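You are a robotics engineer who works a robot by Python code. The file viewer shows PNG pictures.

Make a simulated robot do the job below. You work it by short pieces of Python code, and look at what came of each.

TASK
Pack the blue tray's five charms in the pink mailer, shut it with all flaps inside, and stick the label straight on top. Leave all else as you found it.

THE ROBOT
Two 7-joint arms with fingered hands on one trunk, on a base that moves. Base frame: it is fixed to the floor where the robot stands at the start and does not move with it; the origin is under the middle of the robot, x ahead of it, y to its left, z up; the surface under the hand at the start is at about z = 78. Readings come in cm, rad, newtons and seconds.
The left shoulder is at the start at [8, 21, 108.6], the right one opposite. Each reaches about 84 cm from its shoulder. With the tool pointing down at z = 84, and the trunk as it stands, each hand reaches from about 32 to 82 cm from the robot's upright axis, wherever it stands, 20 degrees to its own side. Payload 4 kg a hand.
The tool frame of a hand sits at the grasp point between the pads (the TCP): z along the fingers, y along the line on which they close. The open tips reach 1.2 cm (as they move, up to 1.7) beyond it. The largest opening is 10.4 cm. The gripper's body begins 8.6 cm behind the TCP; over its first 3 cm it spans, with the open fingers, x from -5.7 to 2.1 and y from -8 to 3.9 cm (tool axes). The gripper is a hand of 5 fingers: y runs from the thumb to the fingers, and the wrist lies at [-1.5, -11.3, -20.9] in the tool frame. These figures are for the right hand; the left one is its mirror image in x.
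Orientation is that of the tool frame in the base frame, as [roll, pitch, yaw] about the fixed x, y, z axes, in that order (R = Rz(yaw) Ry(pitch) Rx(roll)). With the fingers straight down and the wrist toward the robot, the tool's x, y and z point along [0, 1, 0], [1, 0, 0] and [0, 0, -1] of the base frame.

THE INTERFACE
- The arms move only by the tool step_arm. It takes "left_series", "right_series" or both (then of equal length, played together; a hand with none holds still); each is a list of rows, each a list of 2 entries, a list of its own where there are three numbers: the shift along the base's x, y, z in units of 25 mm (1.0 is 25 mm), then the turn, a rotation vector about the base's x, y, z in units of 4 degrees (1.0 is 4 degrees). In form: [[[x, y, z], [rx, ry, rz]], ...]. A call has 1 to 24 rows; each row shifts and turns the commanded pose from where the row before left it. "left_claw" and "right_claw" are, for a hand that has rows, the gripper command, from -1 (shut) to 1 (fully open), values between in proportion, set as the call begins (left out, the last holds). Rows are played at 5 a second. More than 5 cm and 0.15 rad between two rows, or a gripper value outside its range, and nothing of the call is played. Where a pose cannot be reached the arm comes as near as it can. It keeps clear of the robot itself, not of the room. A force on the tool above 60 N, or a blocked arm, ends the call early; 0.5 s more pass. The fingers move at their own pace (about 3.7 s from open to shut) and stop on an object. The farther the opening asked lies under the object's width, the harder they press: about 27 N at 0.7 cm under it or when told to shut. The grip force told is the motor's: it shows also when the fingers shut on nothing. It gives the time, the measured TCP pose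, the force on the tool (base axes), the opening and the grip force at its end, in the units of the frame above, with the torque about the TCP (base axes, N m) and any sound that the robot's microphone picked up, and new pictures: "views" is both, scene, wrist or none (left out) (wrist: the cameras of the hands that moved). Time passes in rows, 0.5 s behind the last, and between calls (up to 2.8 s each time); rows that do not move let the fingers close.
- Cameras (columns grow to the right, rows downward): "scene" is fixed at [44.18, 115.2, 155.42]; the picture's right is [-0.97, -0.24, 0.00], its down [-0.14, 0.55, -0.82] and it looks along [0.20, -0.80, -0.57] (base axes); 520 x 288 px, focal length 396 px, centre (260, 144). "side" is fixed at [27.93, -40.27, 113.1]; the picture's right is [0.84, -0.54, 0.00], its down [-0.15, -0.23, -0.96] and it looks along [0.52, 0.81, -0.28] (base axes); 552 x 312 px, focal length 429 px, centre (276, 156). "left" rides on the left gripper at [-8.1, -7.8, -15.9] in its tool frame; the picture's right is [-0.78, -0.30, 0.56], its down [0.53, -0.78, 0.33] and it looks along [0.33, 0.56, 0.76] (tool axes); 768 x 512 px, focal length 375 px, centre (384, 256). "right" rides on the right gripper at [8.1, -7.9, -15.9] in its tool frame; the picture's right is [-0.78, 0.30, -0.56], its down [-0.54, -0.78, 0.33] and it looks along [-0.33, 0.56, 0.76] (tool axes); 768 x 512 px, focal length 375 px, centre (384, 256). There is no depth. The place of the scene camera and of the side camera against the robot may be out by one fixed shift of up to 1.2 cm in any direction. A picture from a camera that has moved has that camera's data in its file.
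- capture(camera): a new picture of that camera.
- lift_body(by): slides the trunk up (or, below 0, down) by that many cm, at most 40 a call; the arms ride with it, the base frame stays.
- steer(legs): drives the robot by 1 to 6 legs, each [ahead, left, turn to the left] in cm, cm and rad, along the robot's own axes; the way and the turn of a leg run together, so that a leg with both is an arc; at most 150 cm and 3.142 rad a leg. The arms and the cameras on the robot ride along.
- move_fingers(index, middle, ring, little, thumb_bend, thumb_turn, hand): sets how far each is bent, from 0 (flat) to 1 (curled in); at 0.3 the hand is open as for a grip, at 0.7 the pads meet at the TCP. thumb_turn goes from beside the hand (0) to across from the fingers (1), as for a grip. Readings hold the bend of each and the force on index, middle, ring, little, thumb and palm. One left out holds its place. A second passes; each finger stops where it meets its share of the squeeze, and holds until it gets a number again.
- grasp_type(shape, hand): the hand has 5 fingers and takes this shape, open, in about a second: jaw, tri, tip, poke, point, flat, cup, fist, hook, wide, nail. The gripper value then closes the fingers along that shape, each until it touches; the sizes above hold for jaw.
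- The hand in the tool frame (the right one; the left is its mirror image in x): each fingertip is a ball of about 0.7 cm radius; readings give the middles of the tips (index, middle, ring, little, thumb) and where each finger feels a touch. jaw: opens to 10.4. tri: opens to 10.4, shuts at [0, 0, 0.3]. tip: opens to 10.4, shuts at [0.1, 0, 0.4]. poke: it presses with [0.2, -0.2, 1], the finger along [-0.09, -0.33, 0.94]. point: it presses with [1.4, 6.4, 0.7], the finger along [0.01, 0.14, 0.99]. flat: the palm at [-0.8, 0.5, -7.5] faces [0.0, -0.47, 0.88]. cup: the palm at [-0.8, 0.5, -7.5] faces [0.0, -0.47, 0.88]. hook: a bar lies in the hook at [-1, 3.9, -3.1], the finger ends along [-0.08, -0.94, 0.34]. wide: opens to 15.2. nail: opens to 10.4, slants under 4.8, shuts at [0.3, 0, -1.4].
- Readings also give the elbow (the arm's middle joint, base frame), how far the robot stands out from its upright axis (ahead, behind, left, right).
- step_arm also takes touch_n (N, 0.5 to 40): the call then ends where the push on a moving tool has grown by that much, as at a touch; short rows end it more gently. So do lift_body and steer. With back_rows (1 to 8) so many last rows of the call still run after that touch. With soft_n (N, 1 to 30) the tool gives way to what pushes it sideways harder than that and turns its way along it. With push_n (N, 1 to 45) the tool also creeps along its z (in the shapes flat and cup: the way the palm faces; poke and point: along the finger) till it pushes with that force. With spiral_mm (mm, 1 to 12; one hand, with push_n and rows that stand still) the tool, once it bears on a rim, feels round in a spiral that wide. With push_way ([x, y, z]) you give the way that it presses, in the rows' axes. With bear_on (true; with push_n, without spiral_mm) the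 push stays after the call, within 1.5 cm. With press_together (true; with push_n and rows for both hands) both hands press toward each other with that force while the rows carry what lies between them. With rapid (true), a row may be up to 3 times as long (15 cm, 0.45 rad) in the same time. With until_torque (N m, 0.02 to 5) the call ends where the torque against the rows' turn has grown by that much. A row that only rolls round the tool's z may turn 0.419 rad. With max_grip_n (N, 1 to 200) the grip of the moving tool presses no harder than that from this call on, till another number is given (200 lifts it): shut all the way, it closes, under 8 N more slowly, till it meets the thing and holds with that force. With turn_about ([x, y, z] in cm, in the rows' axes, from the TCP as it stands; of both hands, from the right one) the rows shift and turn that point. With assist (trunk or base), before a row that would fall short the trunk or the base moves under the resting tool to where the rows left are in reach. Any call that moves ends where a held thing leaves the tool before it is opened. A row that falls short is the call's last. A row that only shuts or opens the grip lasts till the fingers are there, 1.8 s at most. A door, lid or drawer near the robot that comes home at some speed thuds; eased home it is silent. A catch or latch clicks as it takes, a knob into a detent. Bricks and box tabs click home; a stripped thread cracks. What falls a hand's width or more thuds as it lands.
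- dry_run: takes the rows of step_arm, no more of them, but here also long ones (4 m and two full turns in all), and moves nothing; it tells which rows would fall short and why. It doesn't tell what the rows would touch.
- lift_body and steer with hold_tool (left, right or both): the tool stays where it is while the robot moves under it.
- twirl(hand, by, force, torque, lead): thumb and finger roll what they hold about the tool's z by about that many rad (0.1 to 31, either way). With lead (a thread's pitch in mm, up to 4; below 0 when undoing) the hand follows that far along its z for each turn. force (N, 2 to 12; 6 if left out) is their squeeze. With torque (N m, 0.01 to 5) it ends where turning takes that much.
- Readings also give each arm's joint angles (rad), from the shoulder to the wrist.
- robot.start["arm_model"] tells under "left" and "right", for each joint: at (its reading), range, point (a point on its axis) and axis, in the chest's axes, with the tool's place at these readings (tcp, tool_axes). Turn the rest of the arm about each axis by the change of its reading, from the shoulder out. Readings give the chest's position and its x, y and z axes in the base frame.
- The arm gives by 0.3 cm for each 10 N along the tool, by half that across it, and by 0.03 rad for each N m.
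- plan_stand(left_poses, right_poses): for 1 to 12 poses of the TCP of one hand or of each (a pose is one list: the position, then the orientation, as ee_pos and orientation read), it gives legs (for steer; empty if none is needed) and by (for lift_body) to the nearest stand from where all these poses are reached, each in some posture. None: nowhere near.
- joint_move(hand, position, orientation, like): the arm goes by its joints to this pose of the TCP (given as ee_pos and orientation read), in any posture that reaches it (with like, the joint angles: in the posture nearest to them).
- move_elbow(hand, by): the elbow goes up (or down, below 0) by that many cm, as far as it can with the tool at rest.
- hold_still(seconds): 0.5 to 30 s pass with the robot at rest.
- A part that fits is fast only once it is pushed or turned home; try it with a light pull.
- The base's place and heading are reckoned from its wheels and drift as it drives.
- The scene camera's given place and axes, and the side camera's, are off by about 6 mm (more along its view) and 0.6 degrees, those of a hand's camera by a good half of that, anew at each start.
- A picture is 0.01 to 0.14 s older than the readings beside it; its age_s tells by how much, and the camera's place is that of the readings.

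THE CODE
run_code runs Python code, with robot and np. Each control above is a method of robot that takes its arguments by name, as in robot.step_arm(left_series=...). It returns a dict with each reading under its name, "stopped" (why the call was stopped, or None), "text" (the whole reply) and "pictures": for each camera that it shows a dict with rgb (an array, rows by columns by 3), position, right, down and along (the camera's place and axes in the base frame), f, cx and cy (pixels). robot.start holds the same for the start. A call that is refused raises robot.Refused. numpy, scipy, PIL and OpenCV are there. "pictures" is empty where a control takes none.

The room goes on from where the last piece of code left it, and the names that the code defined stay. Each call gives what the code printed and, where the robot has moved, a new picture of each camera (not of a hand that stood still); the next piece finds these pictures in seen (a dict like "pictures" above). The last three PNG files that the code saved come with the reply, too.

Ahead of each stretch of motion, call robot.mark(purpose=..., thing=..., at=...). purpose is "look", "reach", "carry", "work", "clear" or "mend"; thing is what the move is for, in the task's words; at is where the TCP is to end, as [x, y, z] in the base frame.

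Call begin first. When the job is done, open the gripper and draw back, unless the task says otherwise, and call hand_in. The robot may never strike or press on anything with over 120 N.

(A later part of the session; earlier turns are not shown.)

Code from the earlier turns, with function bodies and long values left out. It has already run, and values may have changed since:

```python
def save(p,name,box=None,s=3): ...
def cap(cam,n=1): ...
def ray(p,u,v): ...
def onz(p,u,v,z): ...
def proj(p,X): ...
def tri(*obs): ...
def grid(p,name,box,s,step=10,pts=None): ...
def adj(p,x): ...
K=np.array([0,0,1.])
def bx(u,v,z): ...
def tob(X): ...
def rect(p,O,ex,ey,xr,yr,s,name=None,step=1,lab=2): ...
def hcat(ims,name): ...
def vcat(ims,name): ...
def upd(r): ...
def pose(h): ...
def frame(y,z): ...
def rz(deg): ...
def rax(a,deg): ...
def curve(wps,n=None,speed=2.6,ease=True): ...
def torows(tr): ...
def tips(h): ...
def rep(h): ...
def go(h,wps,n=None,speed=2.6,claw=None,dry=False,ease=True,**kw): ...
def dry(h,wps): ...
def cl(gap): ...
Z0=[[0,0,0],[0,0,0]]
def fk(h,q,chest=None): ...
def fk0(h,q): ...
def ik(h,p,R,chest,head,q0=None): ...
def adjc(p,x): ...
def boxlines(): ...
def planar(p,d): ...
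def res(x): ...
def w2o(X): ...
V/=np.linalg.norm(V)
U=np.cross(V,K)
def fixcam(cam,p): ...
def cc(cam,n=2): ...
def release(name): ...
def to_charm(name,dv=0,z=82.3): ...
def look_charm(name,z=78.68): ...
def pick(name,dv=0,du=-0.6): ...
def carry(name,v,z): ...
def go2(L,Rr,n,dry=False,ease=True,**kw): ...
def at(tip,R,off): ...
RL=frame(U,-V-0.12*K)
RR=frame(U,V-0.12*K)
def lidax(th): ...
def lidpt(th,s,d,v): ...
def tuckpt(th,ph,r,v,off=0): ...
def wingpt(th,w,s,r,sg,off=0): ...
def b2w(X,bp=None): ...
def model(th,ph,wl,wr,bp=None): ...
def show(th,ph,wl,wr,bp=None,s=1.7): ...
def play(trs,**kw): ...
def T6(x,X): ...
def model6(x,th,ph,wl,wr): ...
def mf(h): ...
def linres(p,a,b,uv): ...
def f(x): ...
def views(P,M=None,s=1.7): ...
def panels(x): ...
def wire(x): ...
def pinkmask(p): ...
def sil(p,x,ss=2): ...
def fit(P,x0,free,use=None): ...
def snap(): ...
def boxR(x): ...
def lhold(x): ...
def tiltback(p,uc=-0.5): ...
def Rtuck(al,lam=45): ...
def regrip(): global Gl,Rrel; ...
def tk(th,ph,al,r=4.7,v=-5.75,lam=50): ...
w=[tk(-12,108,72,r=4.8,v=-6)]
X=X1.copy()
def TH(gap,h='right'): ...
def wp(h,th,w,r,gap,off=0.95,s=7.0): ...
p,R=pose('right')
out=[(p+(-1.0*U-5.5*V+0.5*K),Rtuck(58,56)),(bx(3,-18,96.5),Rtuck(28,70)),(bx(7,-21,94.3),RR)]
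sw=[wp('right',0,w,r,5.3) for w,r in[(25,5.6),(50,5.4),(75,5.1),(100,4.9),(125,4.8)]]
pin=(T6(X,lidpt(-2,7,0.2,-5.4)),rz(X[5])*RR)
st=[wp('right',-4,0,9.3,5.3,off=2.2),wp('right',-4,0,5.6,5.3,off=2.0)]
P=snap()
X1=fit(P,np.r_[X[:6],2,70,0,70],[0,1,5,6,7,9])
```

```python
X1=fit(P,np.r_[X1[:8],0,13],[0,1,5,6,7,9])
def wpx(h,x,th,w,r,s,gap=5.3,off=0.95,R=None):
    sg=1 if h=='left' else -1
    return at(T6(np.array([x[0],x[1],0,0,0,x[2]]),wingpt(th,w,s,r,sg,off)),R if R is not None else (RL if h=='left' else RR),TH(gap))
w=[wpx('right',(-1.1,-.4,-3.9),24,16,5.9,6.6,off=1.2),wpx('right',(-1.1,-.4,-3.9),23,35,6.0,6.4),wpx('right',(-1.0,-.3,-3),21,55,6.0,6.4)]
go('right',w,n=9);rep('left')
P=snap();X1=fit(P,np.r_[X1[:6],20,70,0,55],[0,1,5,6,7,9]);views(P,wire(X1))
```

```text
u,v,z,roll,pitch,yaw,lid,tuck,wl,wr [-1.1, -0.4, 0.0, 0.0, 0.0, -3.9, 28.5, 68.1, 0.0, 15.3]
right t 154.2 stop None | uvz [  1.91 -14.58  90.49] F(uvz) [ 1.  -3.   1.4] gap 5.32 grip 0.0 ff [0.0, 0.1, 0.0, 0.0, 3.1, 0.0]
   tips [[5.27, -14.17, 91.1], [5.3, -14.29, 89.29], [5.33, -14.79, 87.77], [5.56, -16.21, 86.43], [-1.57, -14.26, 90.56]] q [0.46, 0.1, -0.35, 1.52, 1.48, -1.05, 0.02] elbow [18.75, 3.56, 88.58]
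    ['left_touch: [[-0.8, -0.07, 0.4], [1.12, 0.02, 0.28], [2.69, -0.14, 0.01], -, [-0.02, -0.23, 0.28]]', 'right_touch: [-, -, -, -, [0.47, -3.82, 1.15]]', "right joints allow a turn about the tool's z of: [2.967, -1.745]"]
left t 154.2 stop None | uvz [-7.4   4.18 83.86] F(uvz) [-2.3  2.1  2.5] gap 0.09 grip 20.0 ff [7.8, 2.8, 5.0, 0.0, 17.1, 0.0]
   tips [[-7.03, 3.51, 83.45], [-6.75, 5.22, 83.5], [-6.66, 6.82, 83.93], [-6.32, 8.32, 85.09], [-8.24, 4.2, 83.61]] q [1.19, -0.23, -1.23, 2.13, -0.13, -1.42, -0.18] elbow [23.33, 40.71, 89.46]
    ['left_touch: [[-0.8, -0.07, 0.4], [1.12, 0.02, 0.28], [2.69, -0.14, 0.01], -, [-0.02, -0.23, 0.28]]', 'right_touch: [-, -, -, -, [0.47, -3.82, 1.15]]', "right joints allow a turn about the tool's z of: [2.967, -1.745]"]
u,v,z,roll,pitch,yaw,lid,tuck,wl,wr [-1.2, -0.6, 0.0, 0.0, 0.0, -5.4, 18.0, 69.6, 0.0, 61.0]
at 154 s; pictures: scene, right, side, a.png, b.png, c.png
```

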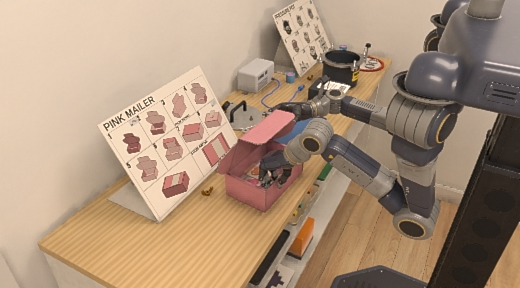

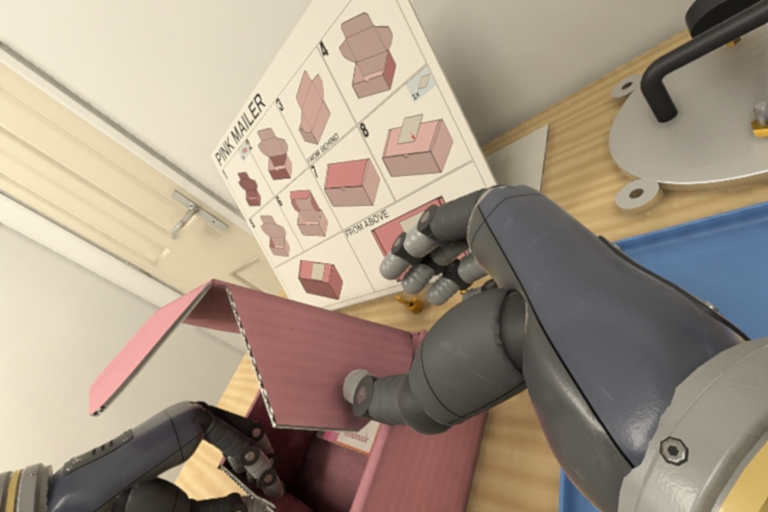

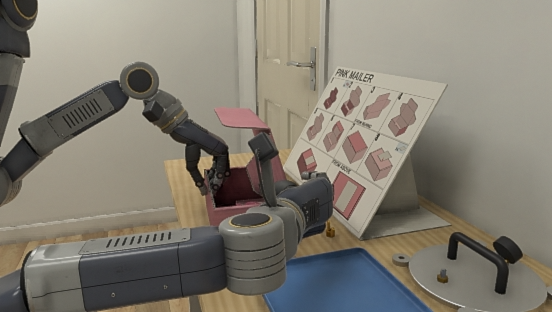

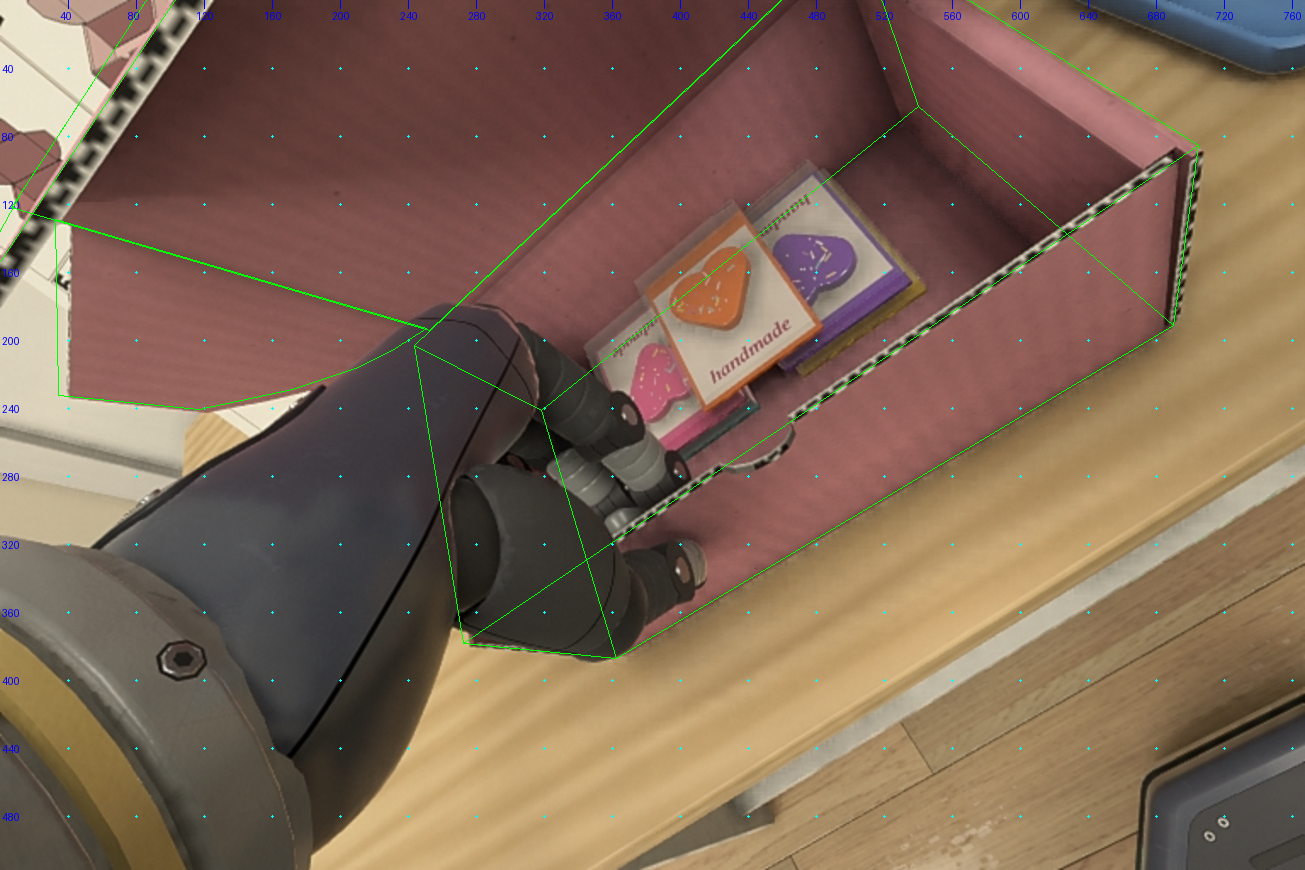

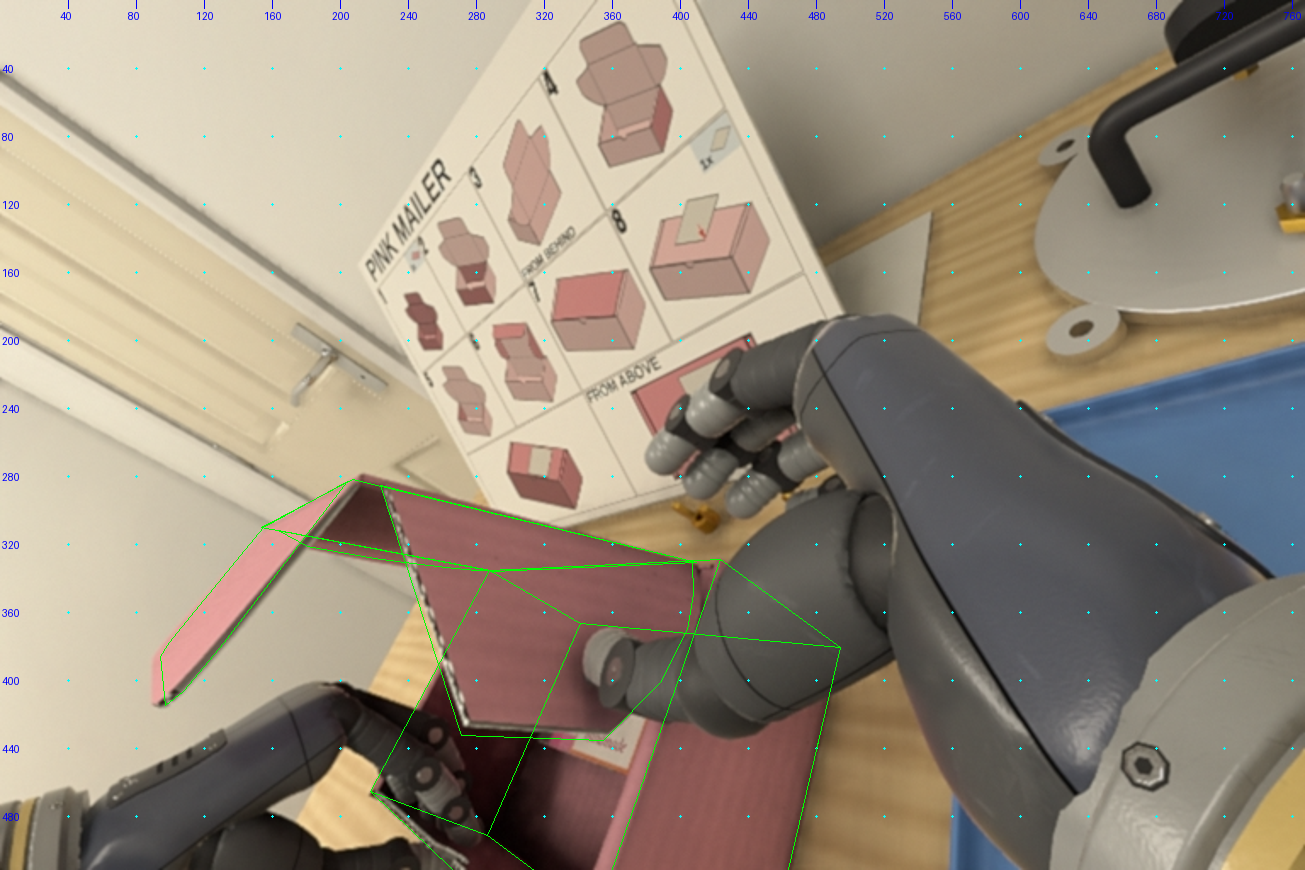

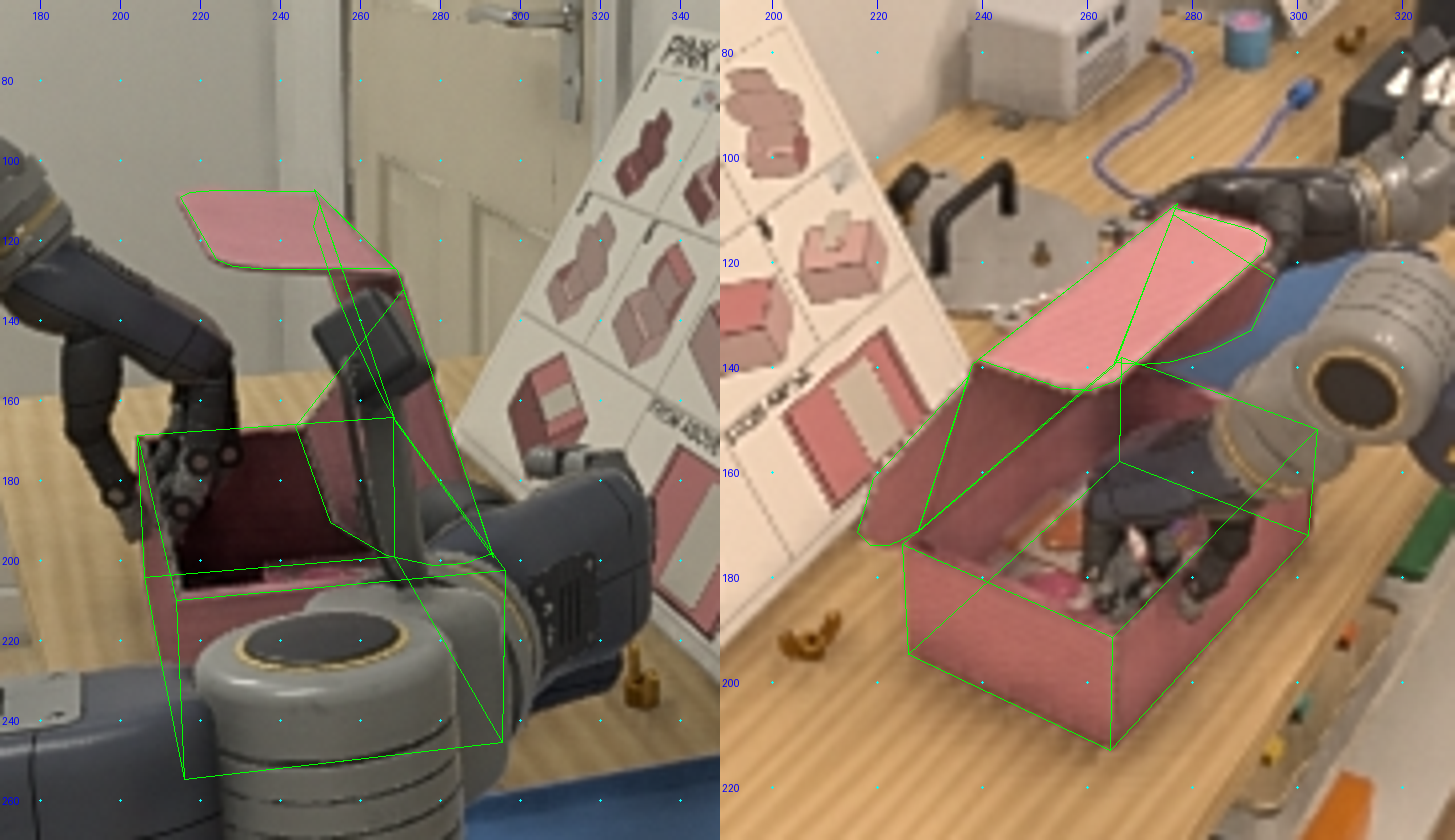

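```python
bp=(-1.2,-.55,-5);Rh=rz(-4)*RR
w=[wpx('right',bp,th,w_,r,s_,gap=6.4,R=Rh) for th,w_,r,s_ in[(11,85,5.6,6.5),(5,108,5.3,6.6),(3,130,5.0,6.7)]]
go('right',w,n=9,claw=cl(6.4));rep('left')
P=snap();X1=fit(P,np.r_[X1[:6],0,70,0,125],[0,1,5,6,7,9]);views(P,wire(X1))
```

```text
right t 156.4 stop None | uvz [ 3.88 -8.1  92.82] F(uvz) [-1.2 -1.5  0.4] gap 6.33 grip 0.1 ff [0.1, 0.0, 0.0, 0.0, 1.2, 0.0]
   tips [[7.81, -7.92, 93.42], [7.79, -8.15, 91.65], [7.81, -8.52, 90.17], [7.88, -10.12, 88.81], [-0.08, -7.6, 92.75]] q [0.31, 0.12, -0.46, 1.57, 1.37, -0.74, 0.18] elbow [19.54, 3.23, 88.76]
    ['left_touch: [[-0.78, 0.25, 0.48], [1.08, 0.05, 0.3], [2.67, -0.08, -0.04], -, [-0.04, -0.23, 0.25]]', 'right_touch: [-, -, -, -, [0.19, -3.63, 0.89]]', "right joints allow a turn about the tool's z of: [3.142, -2.618]"]
left t 156.4 stop None | uvz [-7.34  4.17 83.87] F(uvz) [0.8 0.6 2.3] gap 0.0 grip 19.8 ff [10.5, 3.2, 2.0, 0.2, 15.2, 0.0]
   tips [[-6.81, 3.31, 83.52], [-6.7, 5.21, 83.5], [-6.68, 6.88, 84.01], [-6.41, 8.34, 85.09], [-8.0, 4.31, 83.63]] q [1.19, -0.23, -1.23, 2.13, -0.13, -1.42, -0.18] elbow [23.33, 40.71, 89.46]
    ['left_touch: [[-0.78, 0.25, 0.48], [1.08, 0.05, 0.3], [2.67, -0.08, -0.04], -, [-0.04, -0.23, 0.25]]', 'right_touch: [-, -, -, -, [0.19, -3.63, 0.89]]', "right joints allow a turn about the tool's z of: [3.142, -2.618]"]
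u,v,z,roll,pitch,yaw,lid,tuck,wl,wr [-0.8, -0.4, 0.0, 0.0, 0.0, -2.8, -2.2, 70.5, 0.0, 121.8]
at 156 s; pictures: scene, right, side, a.png, b.png, c.png
```

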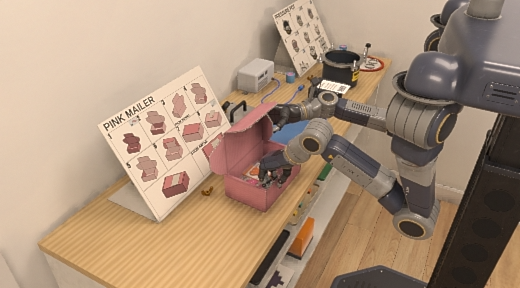

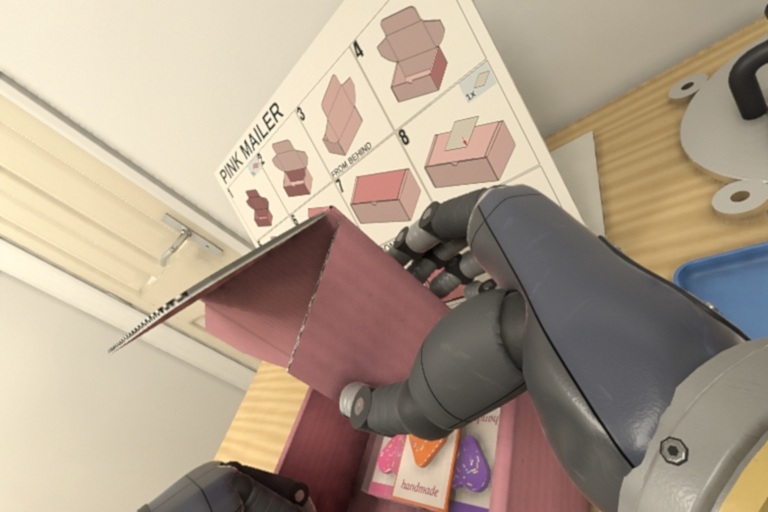

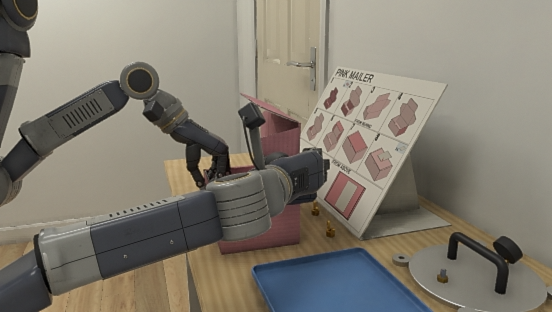

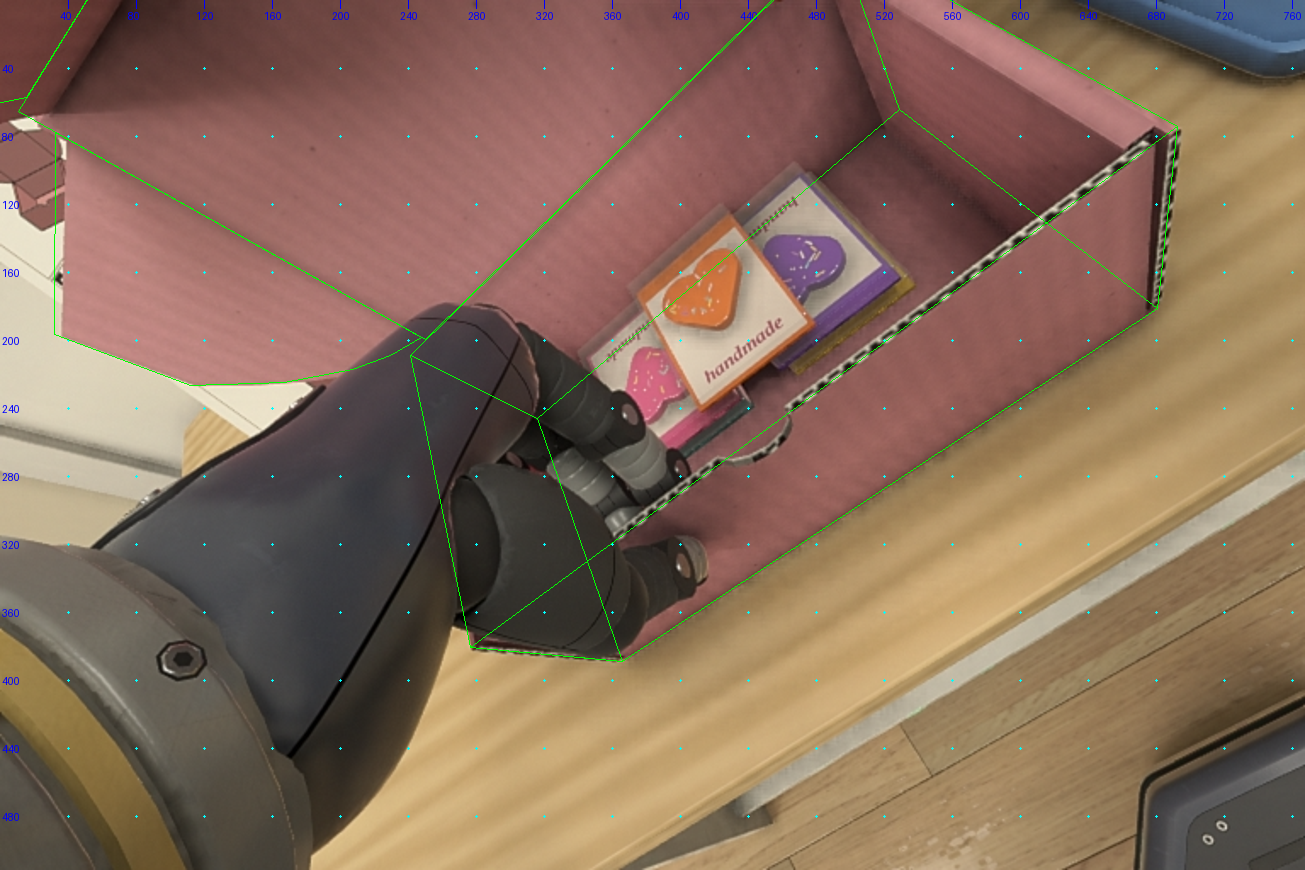

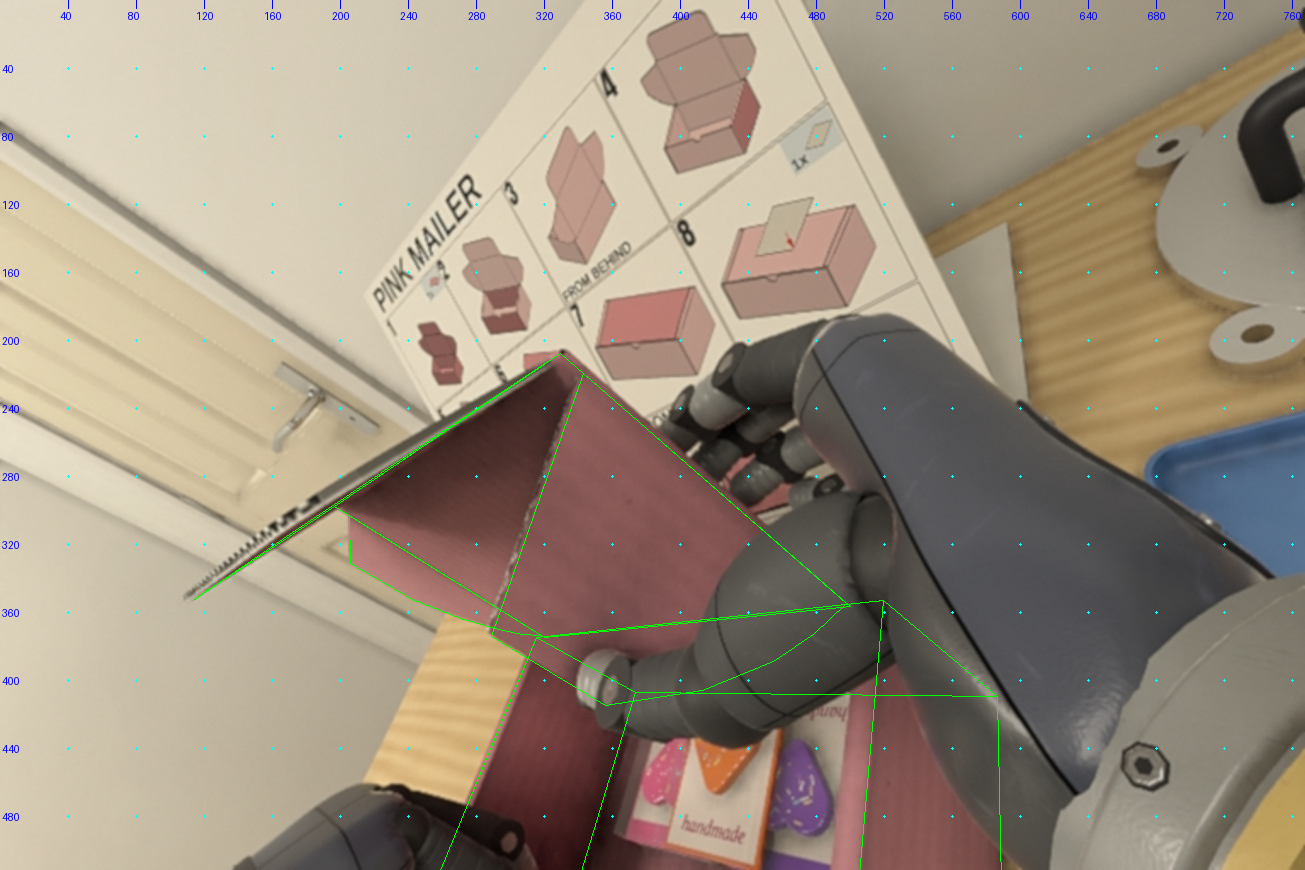

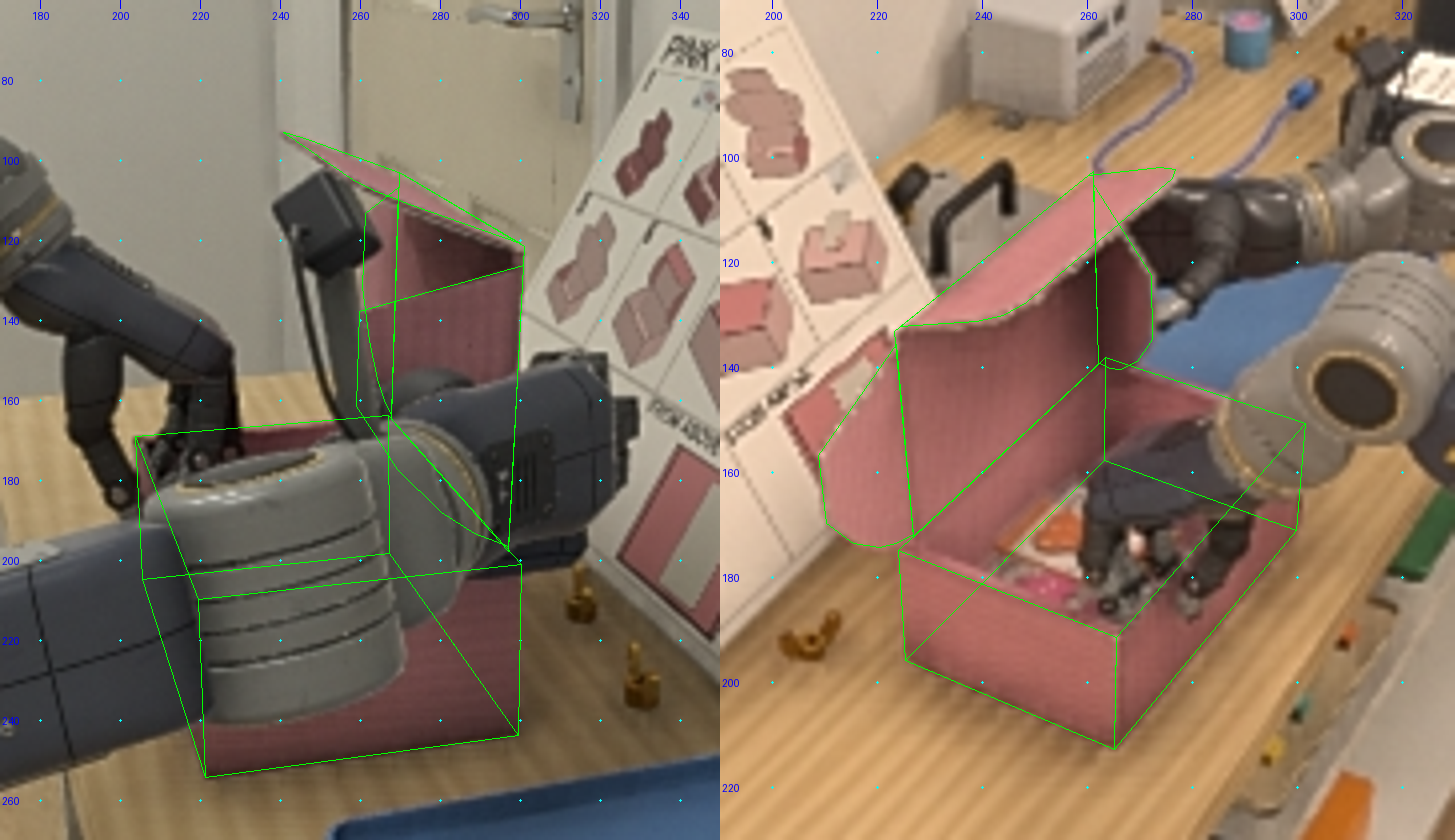

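```python
X=X1.copy()
pin=(T6(X,lidpt(-2,6.7,0.2,-5.4)),rz(-3)*RR)
go('right',[pin],n=10,claw=-1,max_grip_n=12)
upd(robot.step_arm(right_series=[Z0]*3));rep('right')
P=snap();X1=fit(P,np.r_[X1[:6],-2,70,0,170],[0,1,5,6,7,9]);views(P,wire(X1))
```

```text
right t 158.9 stop None | uvz [ 5.49 -6.14 92.75] F(uvz) [ 1.3  0.  -0.4] gap 1.81 grip 11.7 ff [2.7, 0.2, 0.0, 0.2, 1.8, 0.0]
   tips [[5.87, -5.92, 93.24], [6.21, -6.11, 91.68], [6.88, -6.53, 90.09], [6.37, -7.99, 88.74], [3.52, -5.82, 92.77]] q [0.26, 0.2, -0.48, 1.5, 1.38, -0.68, 0.21] elbow [21.58, 1.51, 88.65]
    ['left_touch: [[-0.44, 0.26, 0.38], [1.13, 0.02, 0.42], [2.72, -0.19, -0.15], -, [0.1, -0.23, 0.24]]', 'right_touch: [[0.5, -0.28, 0.03], -, -, -, [0.12, -1.36, 0.3]]', "right joints allow a turn about the tool's z of: [3.142, -1.92]"]
right t 160.2 stop None | uvz [ 5.54 -6.33 92.82] F(uvz) [ 1.  -2.6  2.5] gap 0.32 grip 12.0 ff [6.8, 4.2, 0.0, 0.0, 9.4, 0.0]
   tips [[5.44, -6.01, 93.38], [5.68, -6.04, 91.69], [6.74, -6.82, 90.03], [6.25, -8.18, 88.7], [3.69, -6.09, 92.7]] q [0.26, 0.2, -0.48, 1.5, 1.38, -0.68, 0.21] elbow [21.58, 1.51, 88.65]
    ['left_mean force: [0.43, 1.37, 2.95]', 'left_touch: [[-0.95, 0.1, 0.4], [0.95, -0.08, 0.25], [2.58, -0.3, -0.14], -, [0.0, -0.22, 0.16]]', 'right_mean force: [0.52, -2.48, 1.17]', 'right_touch: [[0.43, -0.62, 0.3], [-1.23, -0.32, 0.37], -, -, [0.02, -1.32, 0.33]]', "right joints allow a turn about the tool's z of: [3.142, -1.92]"]
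u,v,z,roll,pitch,yaw,lid,tuck,wl,wr [-0.6, -0.0, 0.0, 0.0, 0.0, 0.7, 8.5, 69.1, 0.0, 155.6]
at 160 s; pictures: scene, right, side, a.png, b.png, c.png
```

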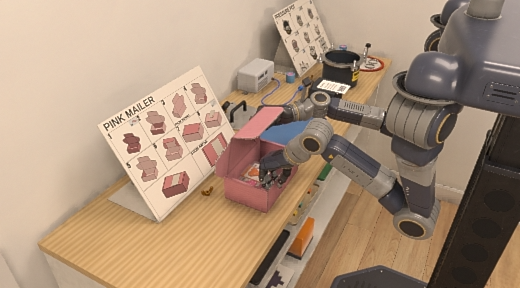

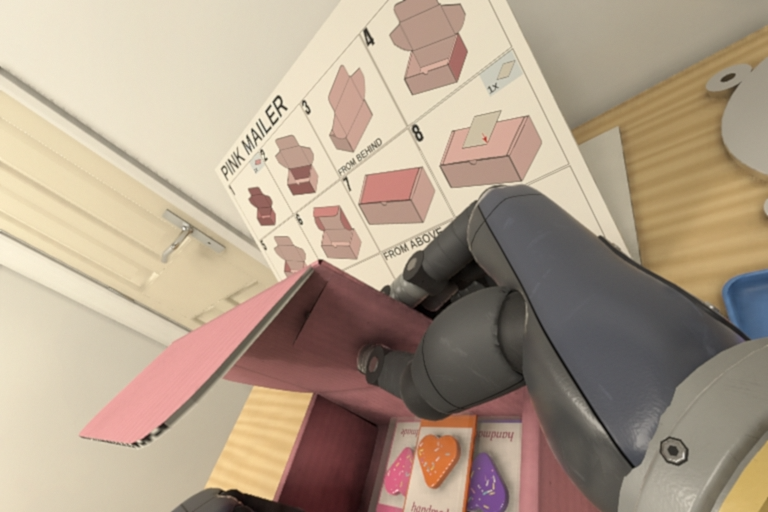

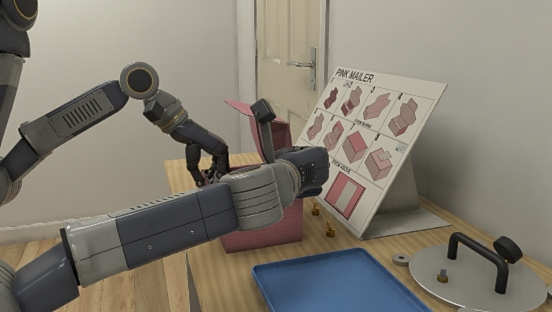

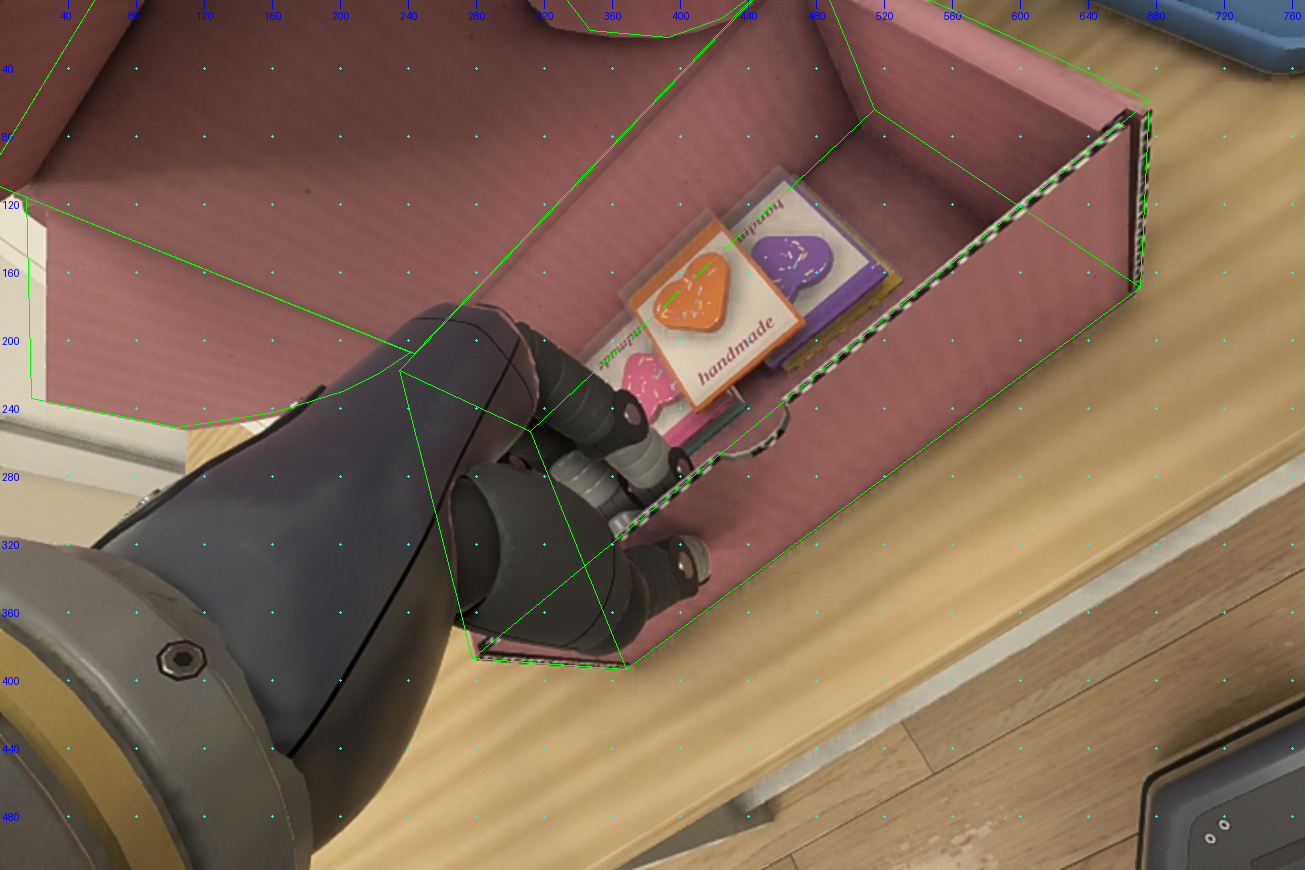

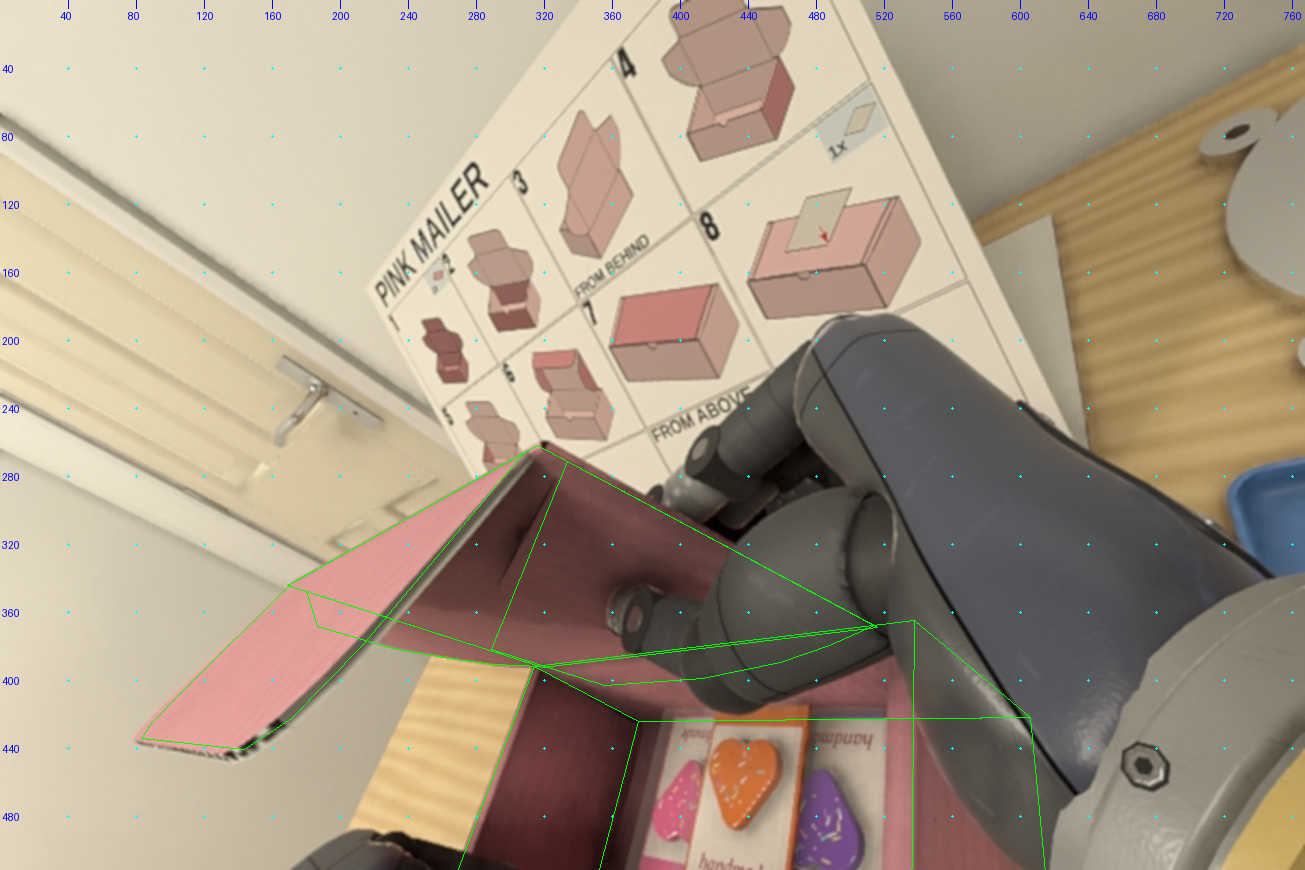

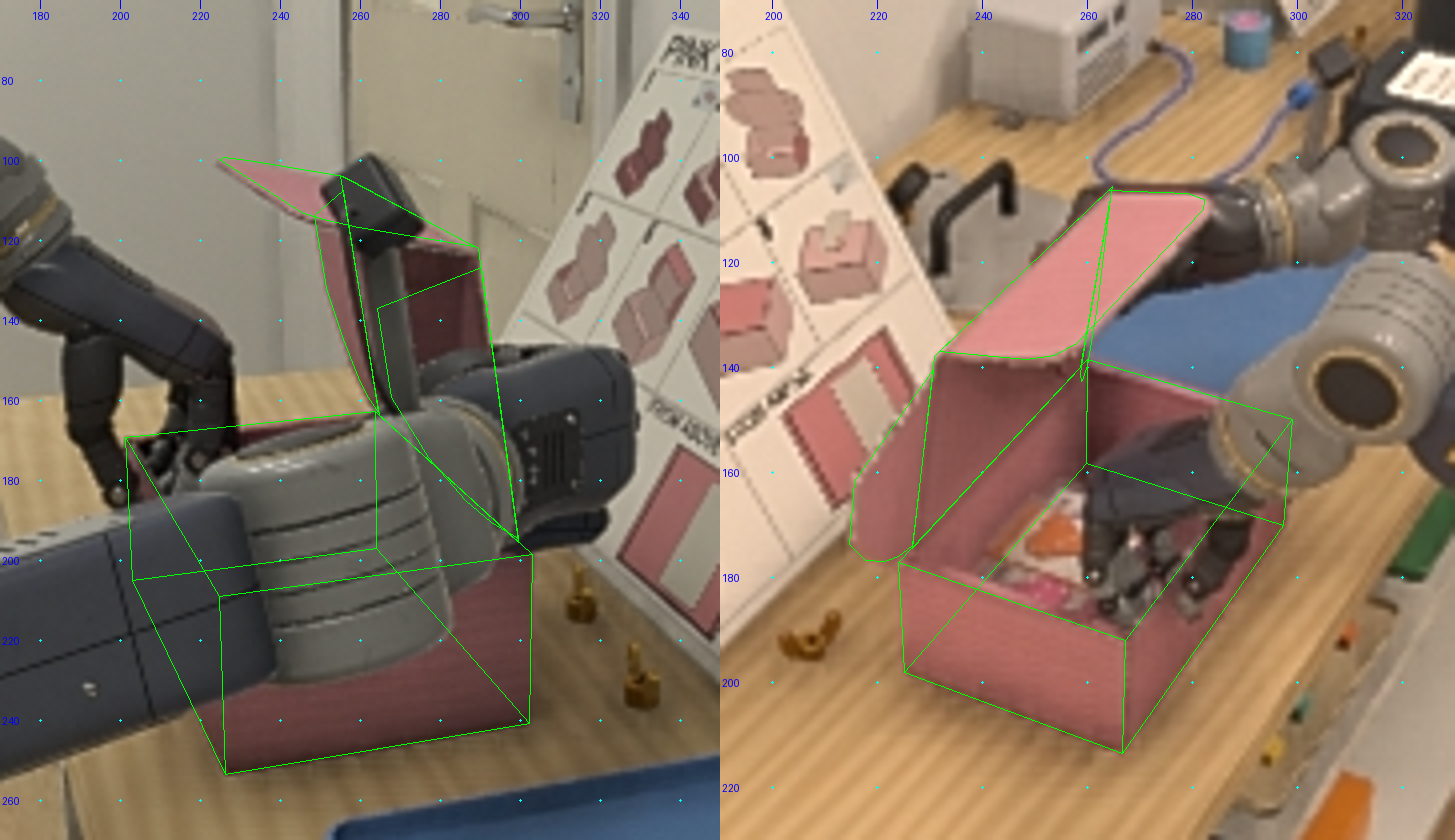

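```python
X=np.array([-0.6,-0.1,0,0,0,0,5,70,0,90.])
w=[(bx(4.3,-8.2,92.9),rz(-2)*RR),(bx(3,-13,93),RR),(bx(1,-15.5,93.3),frame(U,V-0.3*K))]
robot.mark(purpose='clear',thing="mailer's right flap",at=w[-1][0].tolist())
upd(robot.step_arm(right_series=[Z0,[(-0.1*U).tolist(),[0,0,0]],[(-0.1*U).tolist(),[0,0,0]],[(-0.1*U-0.05*V).tolist(),[0,0,0]]]+torows(curve([(pose('right')[0]-0.75*U-0.125*V,pose('right')[1])]+w,11)),right_claw=cl(5.5)));rep('right');rep('left')
P=snap();X1=fit(P,X,[0,1,5,6,7,9]);views(P,wire(X1))
```

```text
right t 168.9 stop None | uvz [  0.95 -15.36  93.19] F(uvz) [ 0.  -0.1  0.4] gap 5.58 grip 0.0 ff [0.0, 0.0, 0.0, 0.0, 0.0, 0.0]
   tips [[4.49, -14.73, 93.6], [4.45, -15.31, 92.09], [4.4, -16.2, 90.65], [4.67, -17.65, 89.46], [-2.65, -15.07, 93.05]] q [0.48, 0.11, -0.35, 1.72, 1.21, -1.13, 0.23] elbow [18.74, 3.07, 88.57]
    ['left_touch: [[-0.7, 0.11, 0.42], [1.04, -0.1, 0.27], [2.77, -0.29, -0.12], -, [0.03, -0.31, 0.25]]', "right joints allow a turn about the tool's z of: [2.967, -2.793]"]
left t 168.9 stop None | uvz [-7.31  4.3  83.81] F(uvz) [-0.1  1.7  2.9] gap 0.0 grip 20.4 ff [10.8, 4.1, 1.7, 0.0, 16.9, 0.0]
   tips [[-6.88, 3.64, 83.38], [-6.79, 5.23, 83.4], [-6.87, 6.97, 83.94], [-6.47, 8.45, 85.18], [-8.08, 4.27, 83.54]] q [1.19, -0.23, -1.23, 2.13, -0.13, -1.42, -0.18] elbow [23.08, 40.28, 89.43]
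    ['left_touch: [[-0.7, 0.11, 0.42], [1.04, -0.1, 0.27], [2.77, -0.29, -0.12], -, [0.03, -0.31, 0.25]]', "right joints allow a turn about the tool's z of: [2.967, -2.793]"]
u,v,z,roll,pitch,yaw,lid,tuck,wl,wr [-0.5, -0.0, 0.0, 0.0, 0.0, 0.5, 0.1, 67.5, 0.0, 97.8]
at 169 s; pictures: scene, right, side, a.png, b.png, c.png
```

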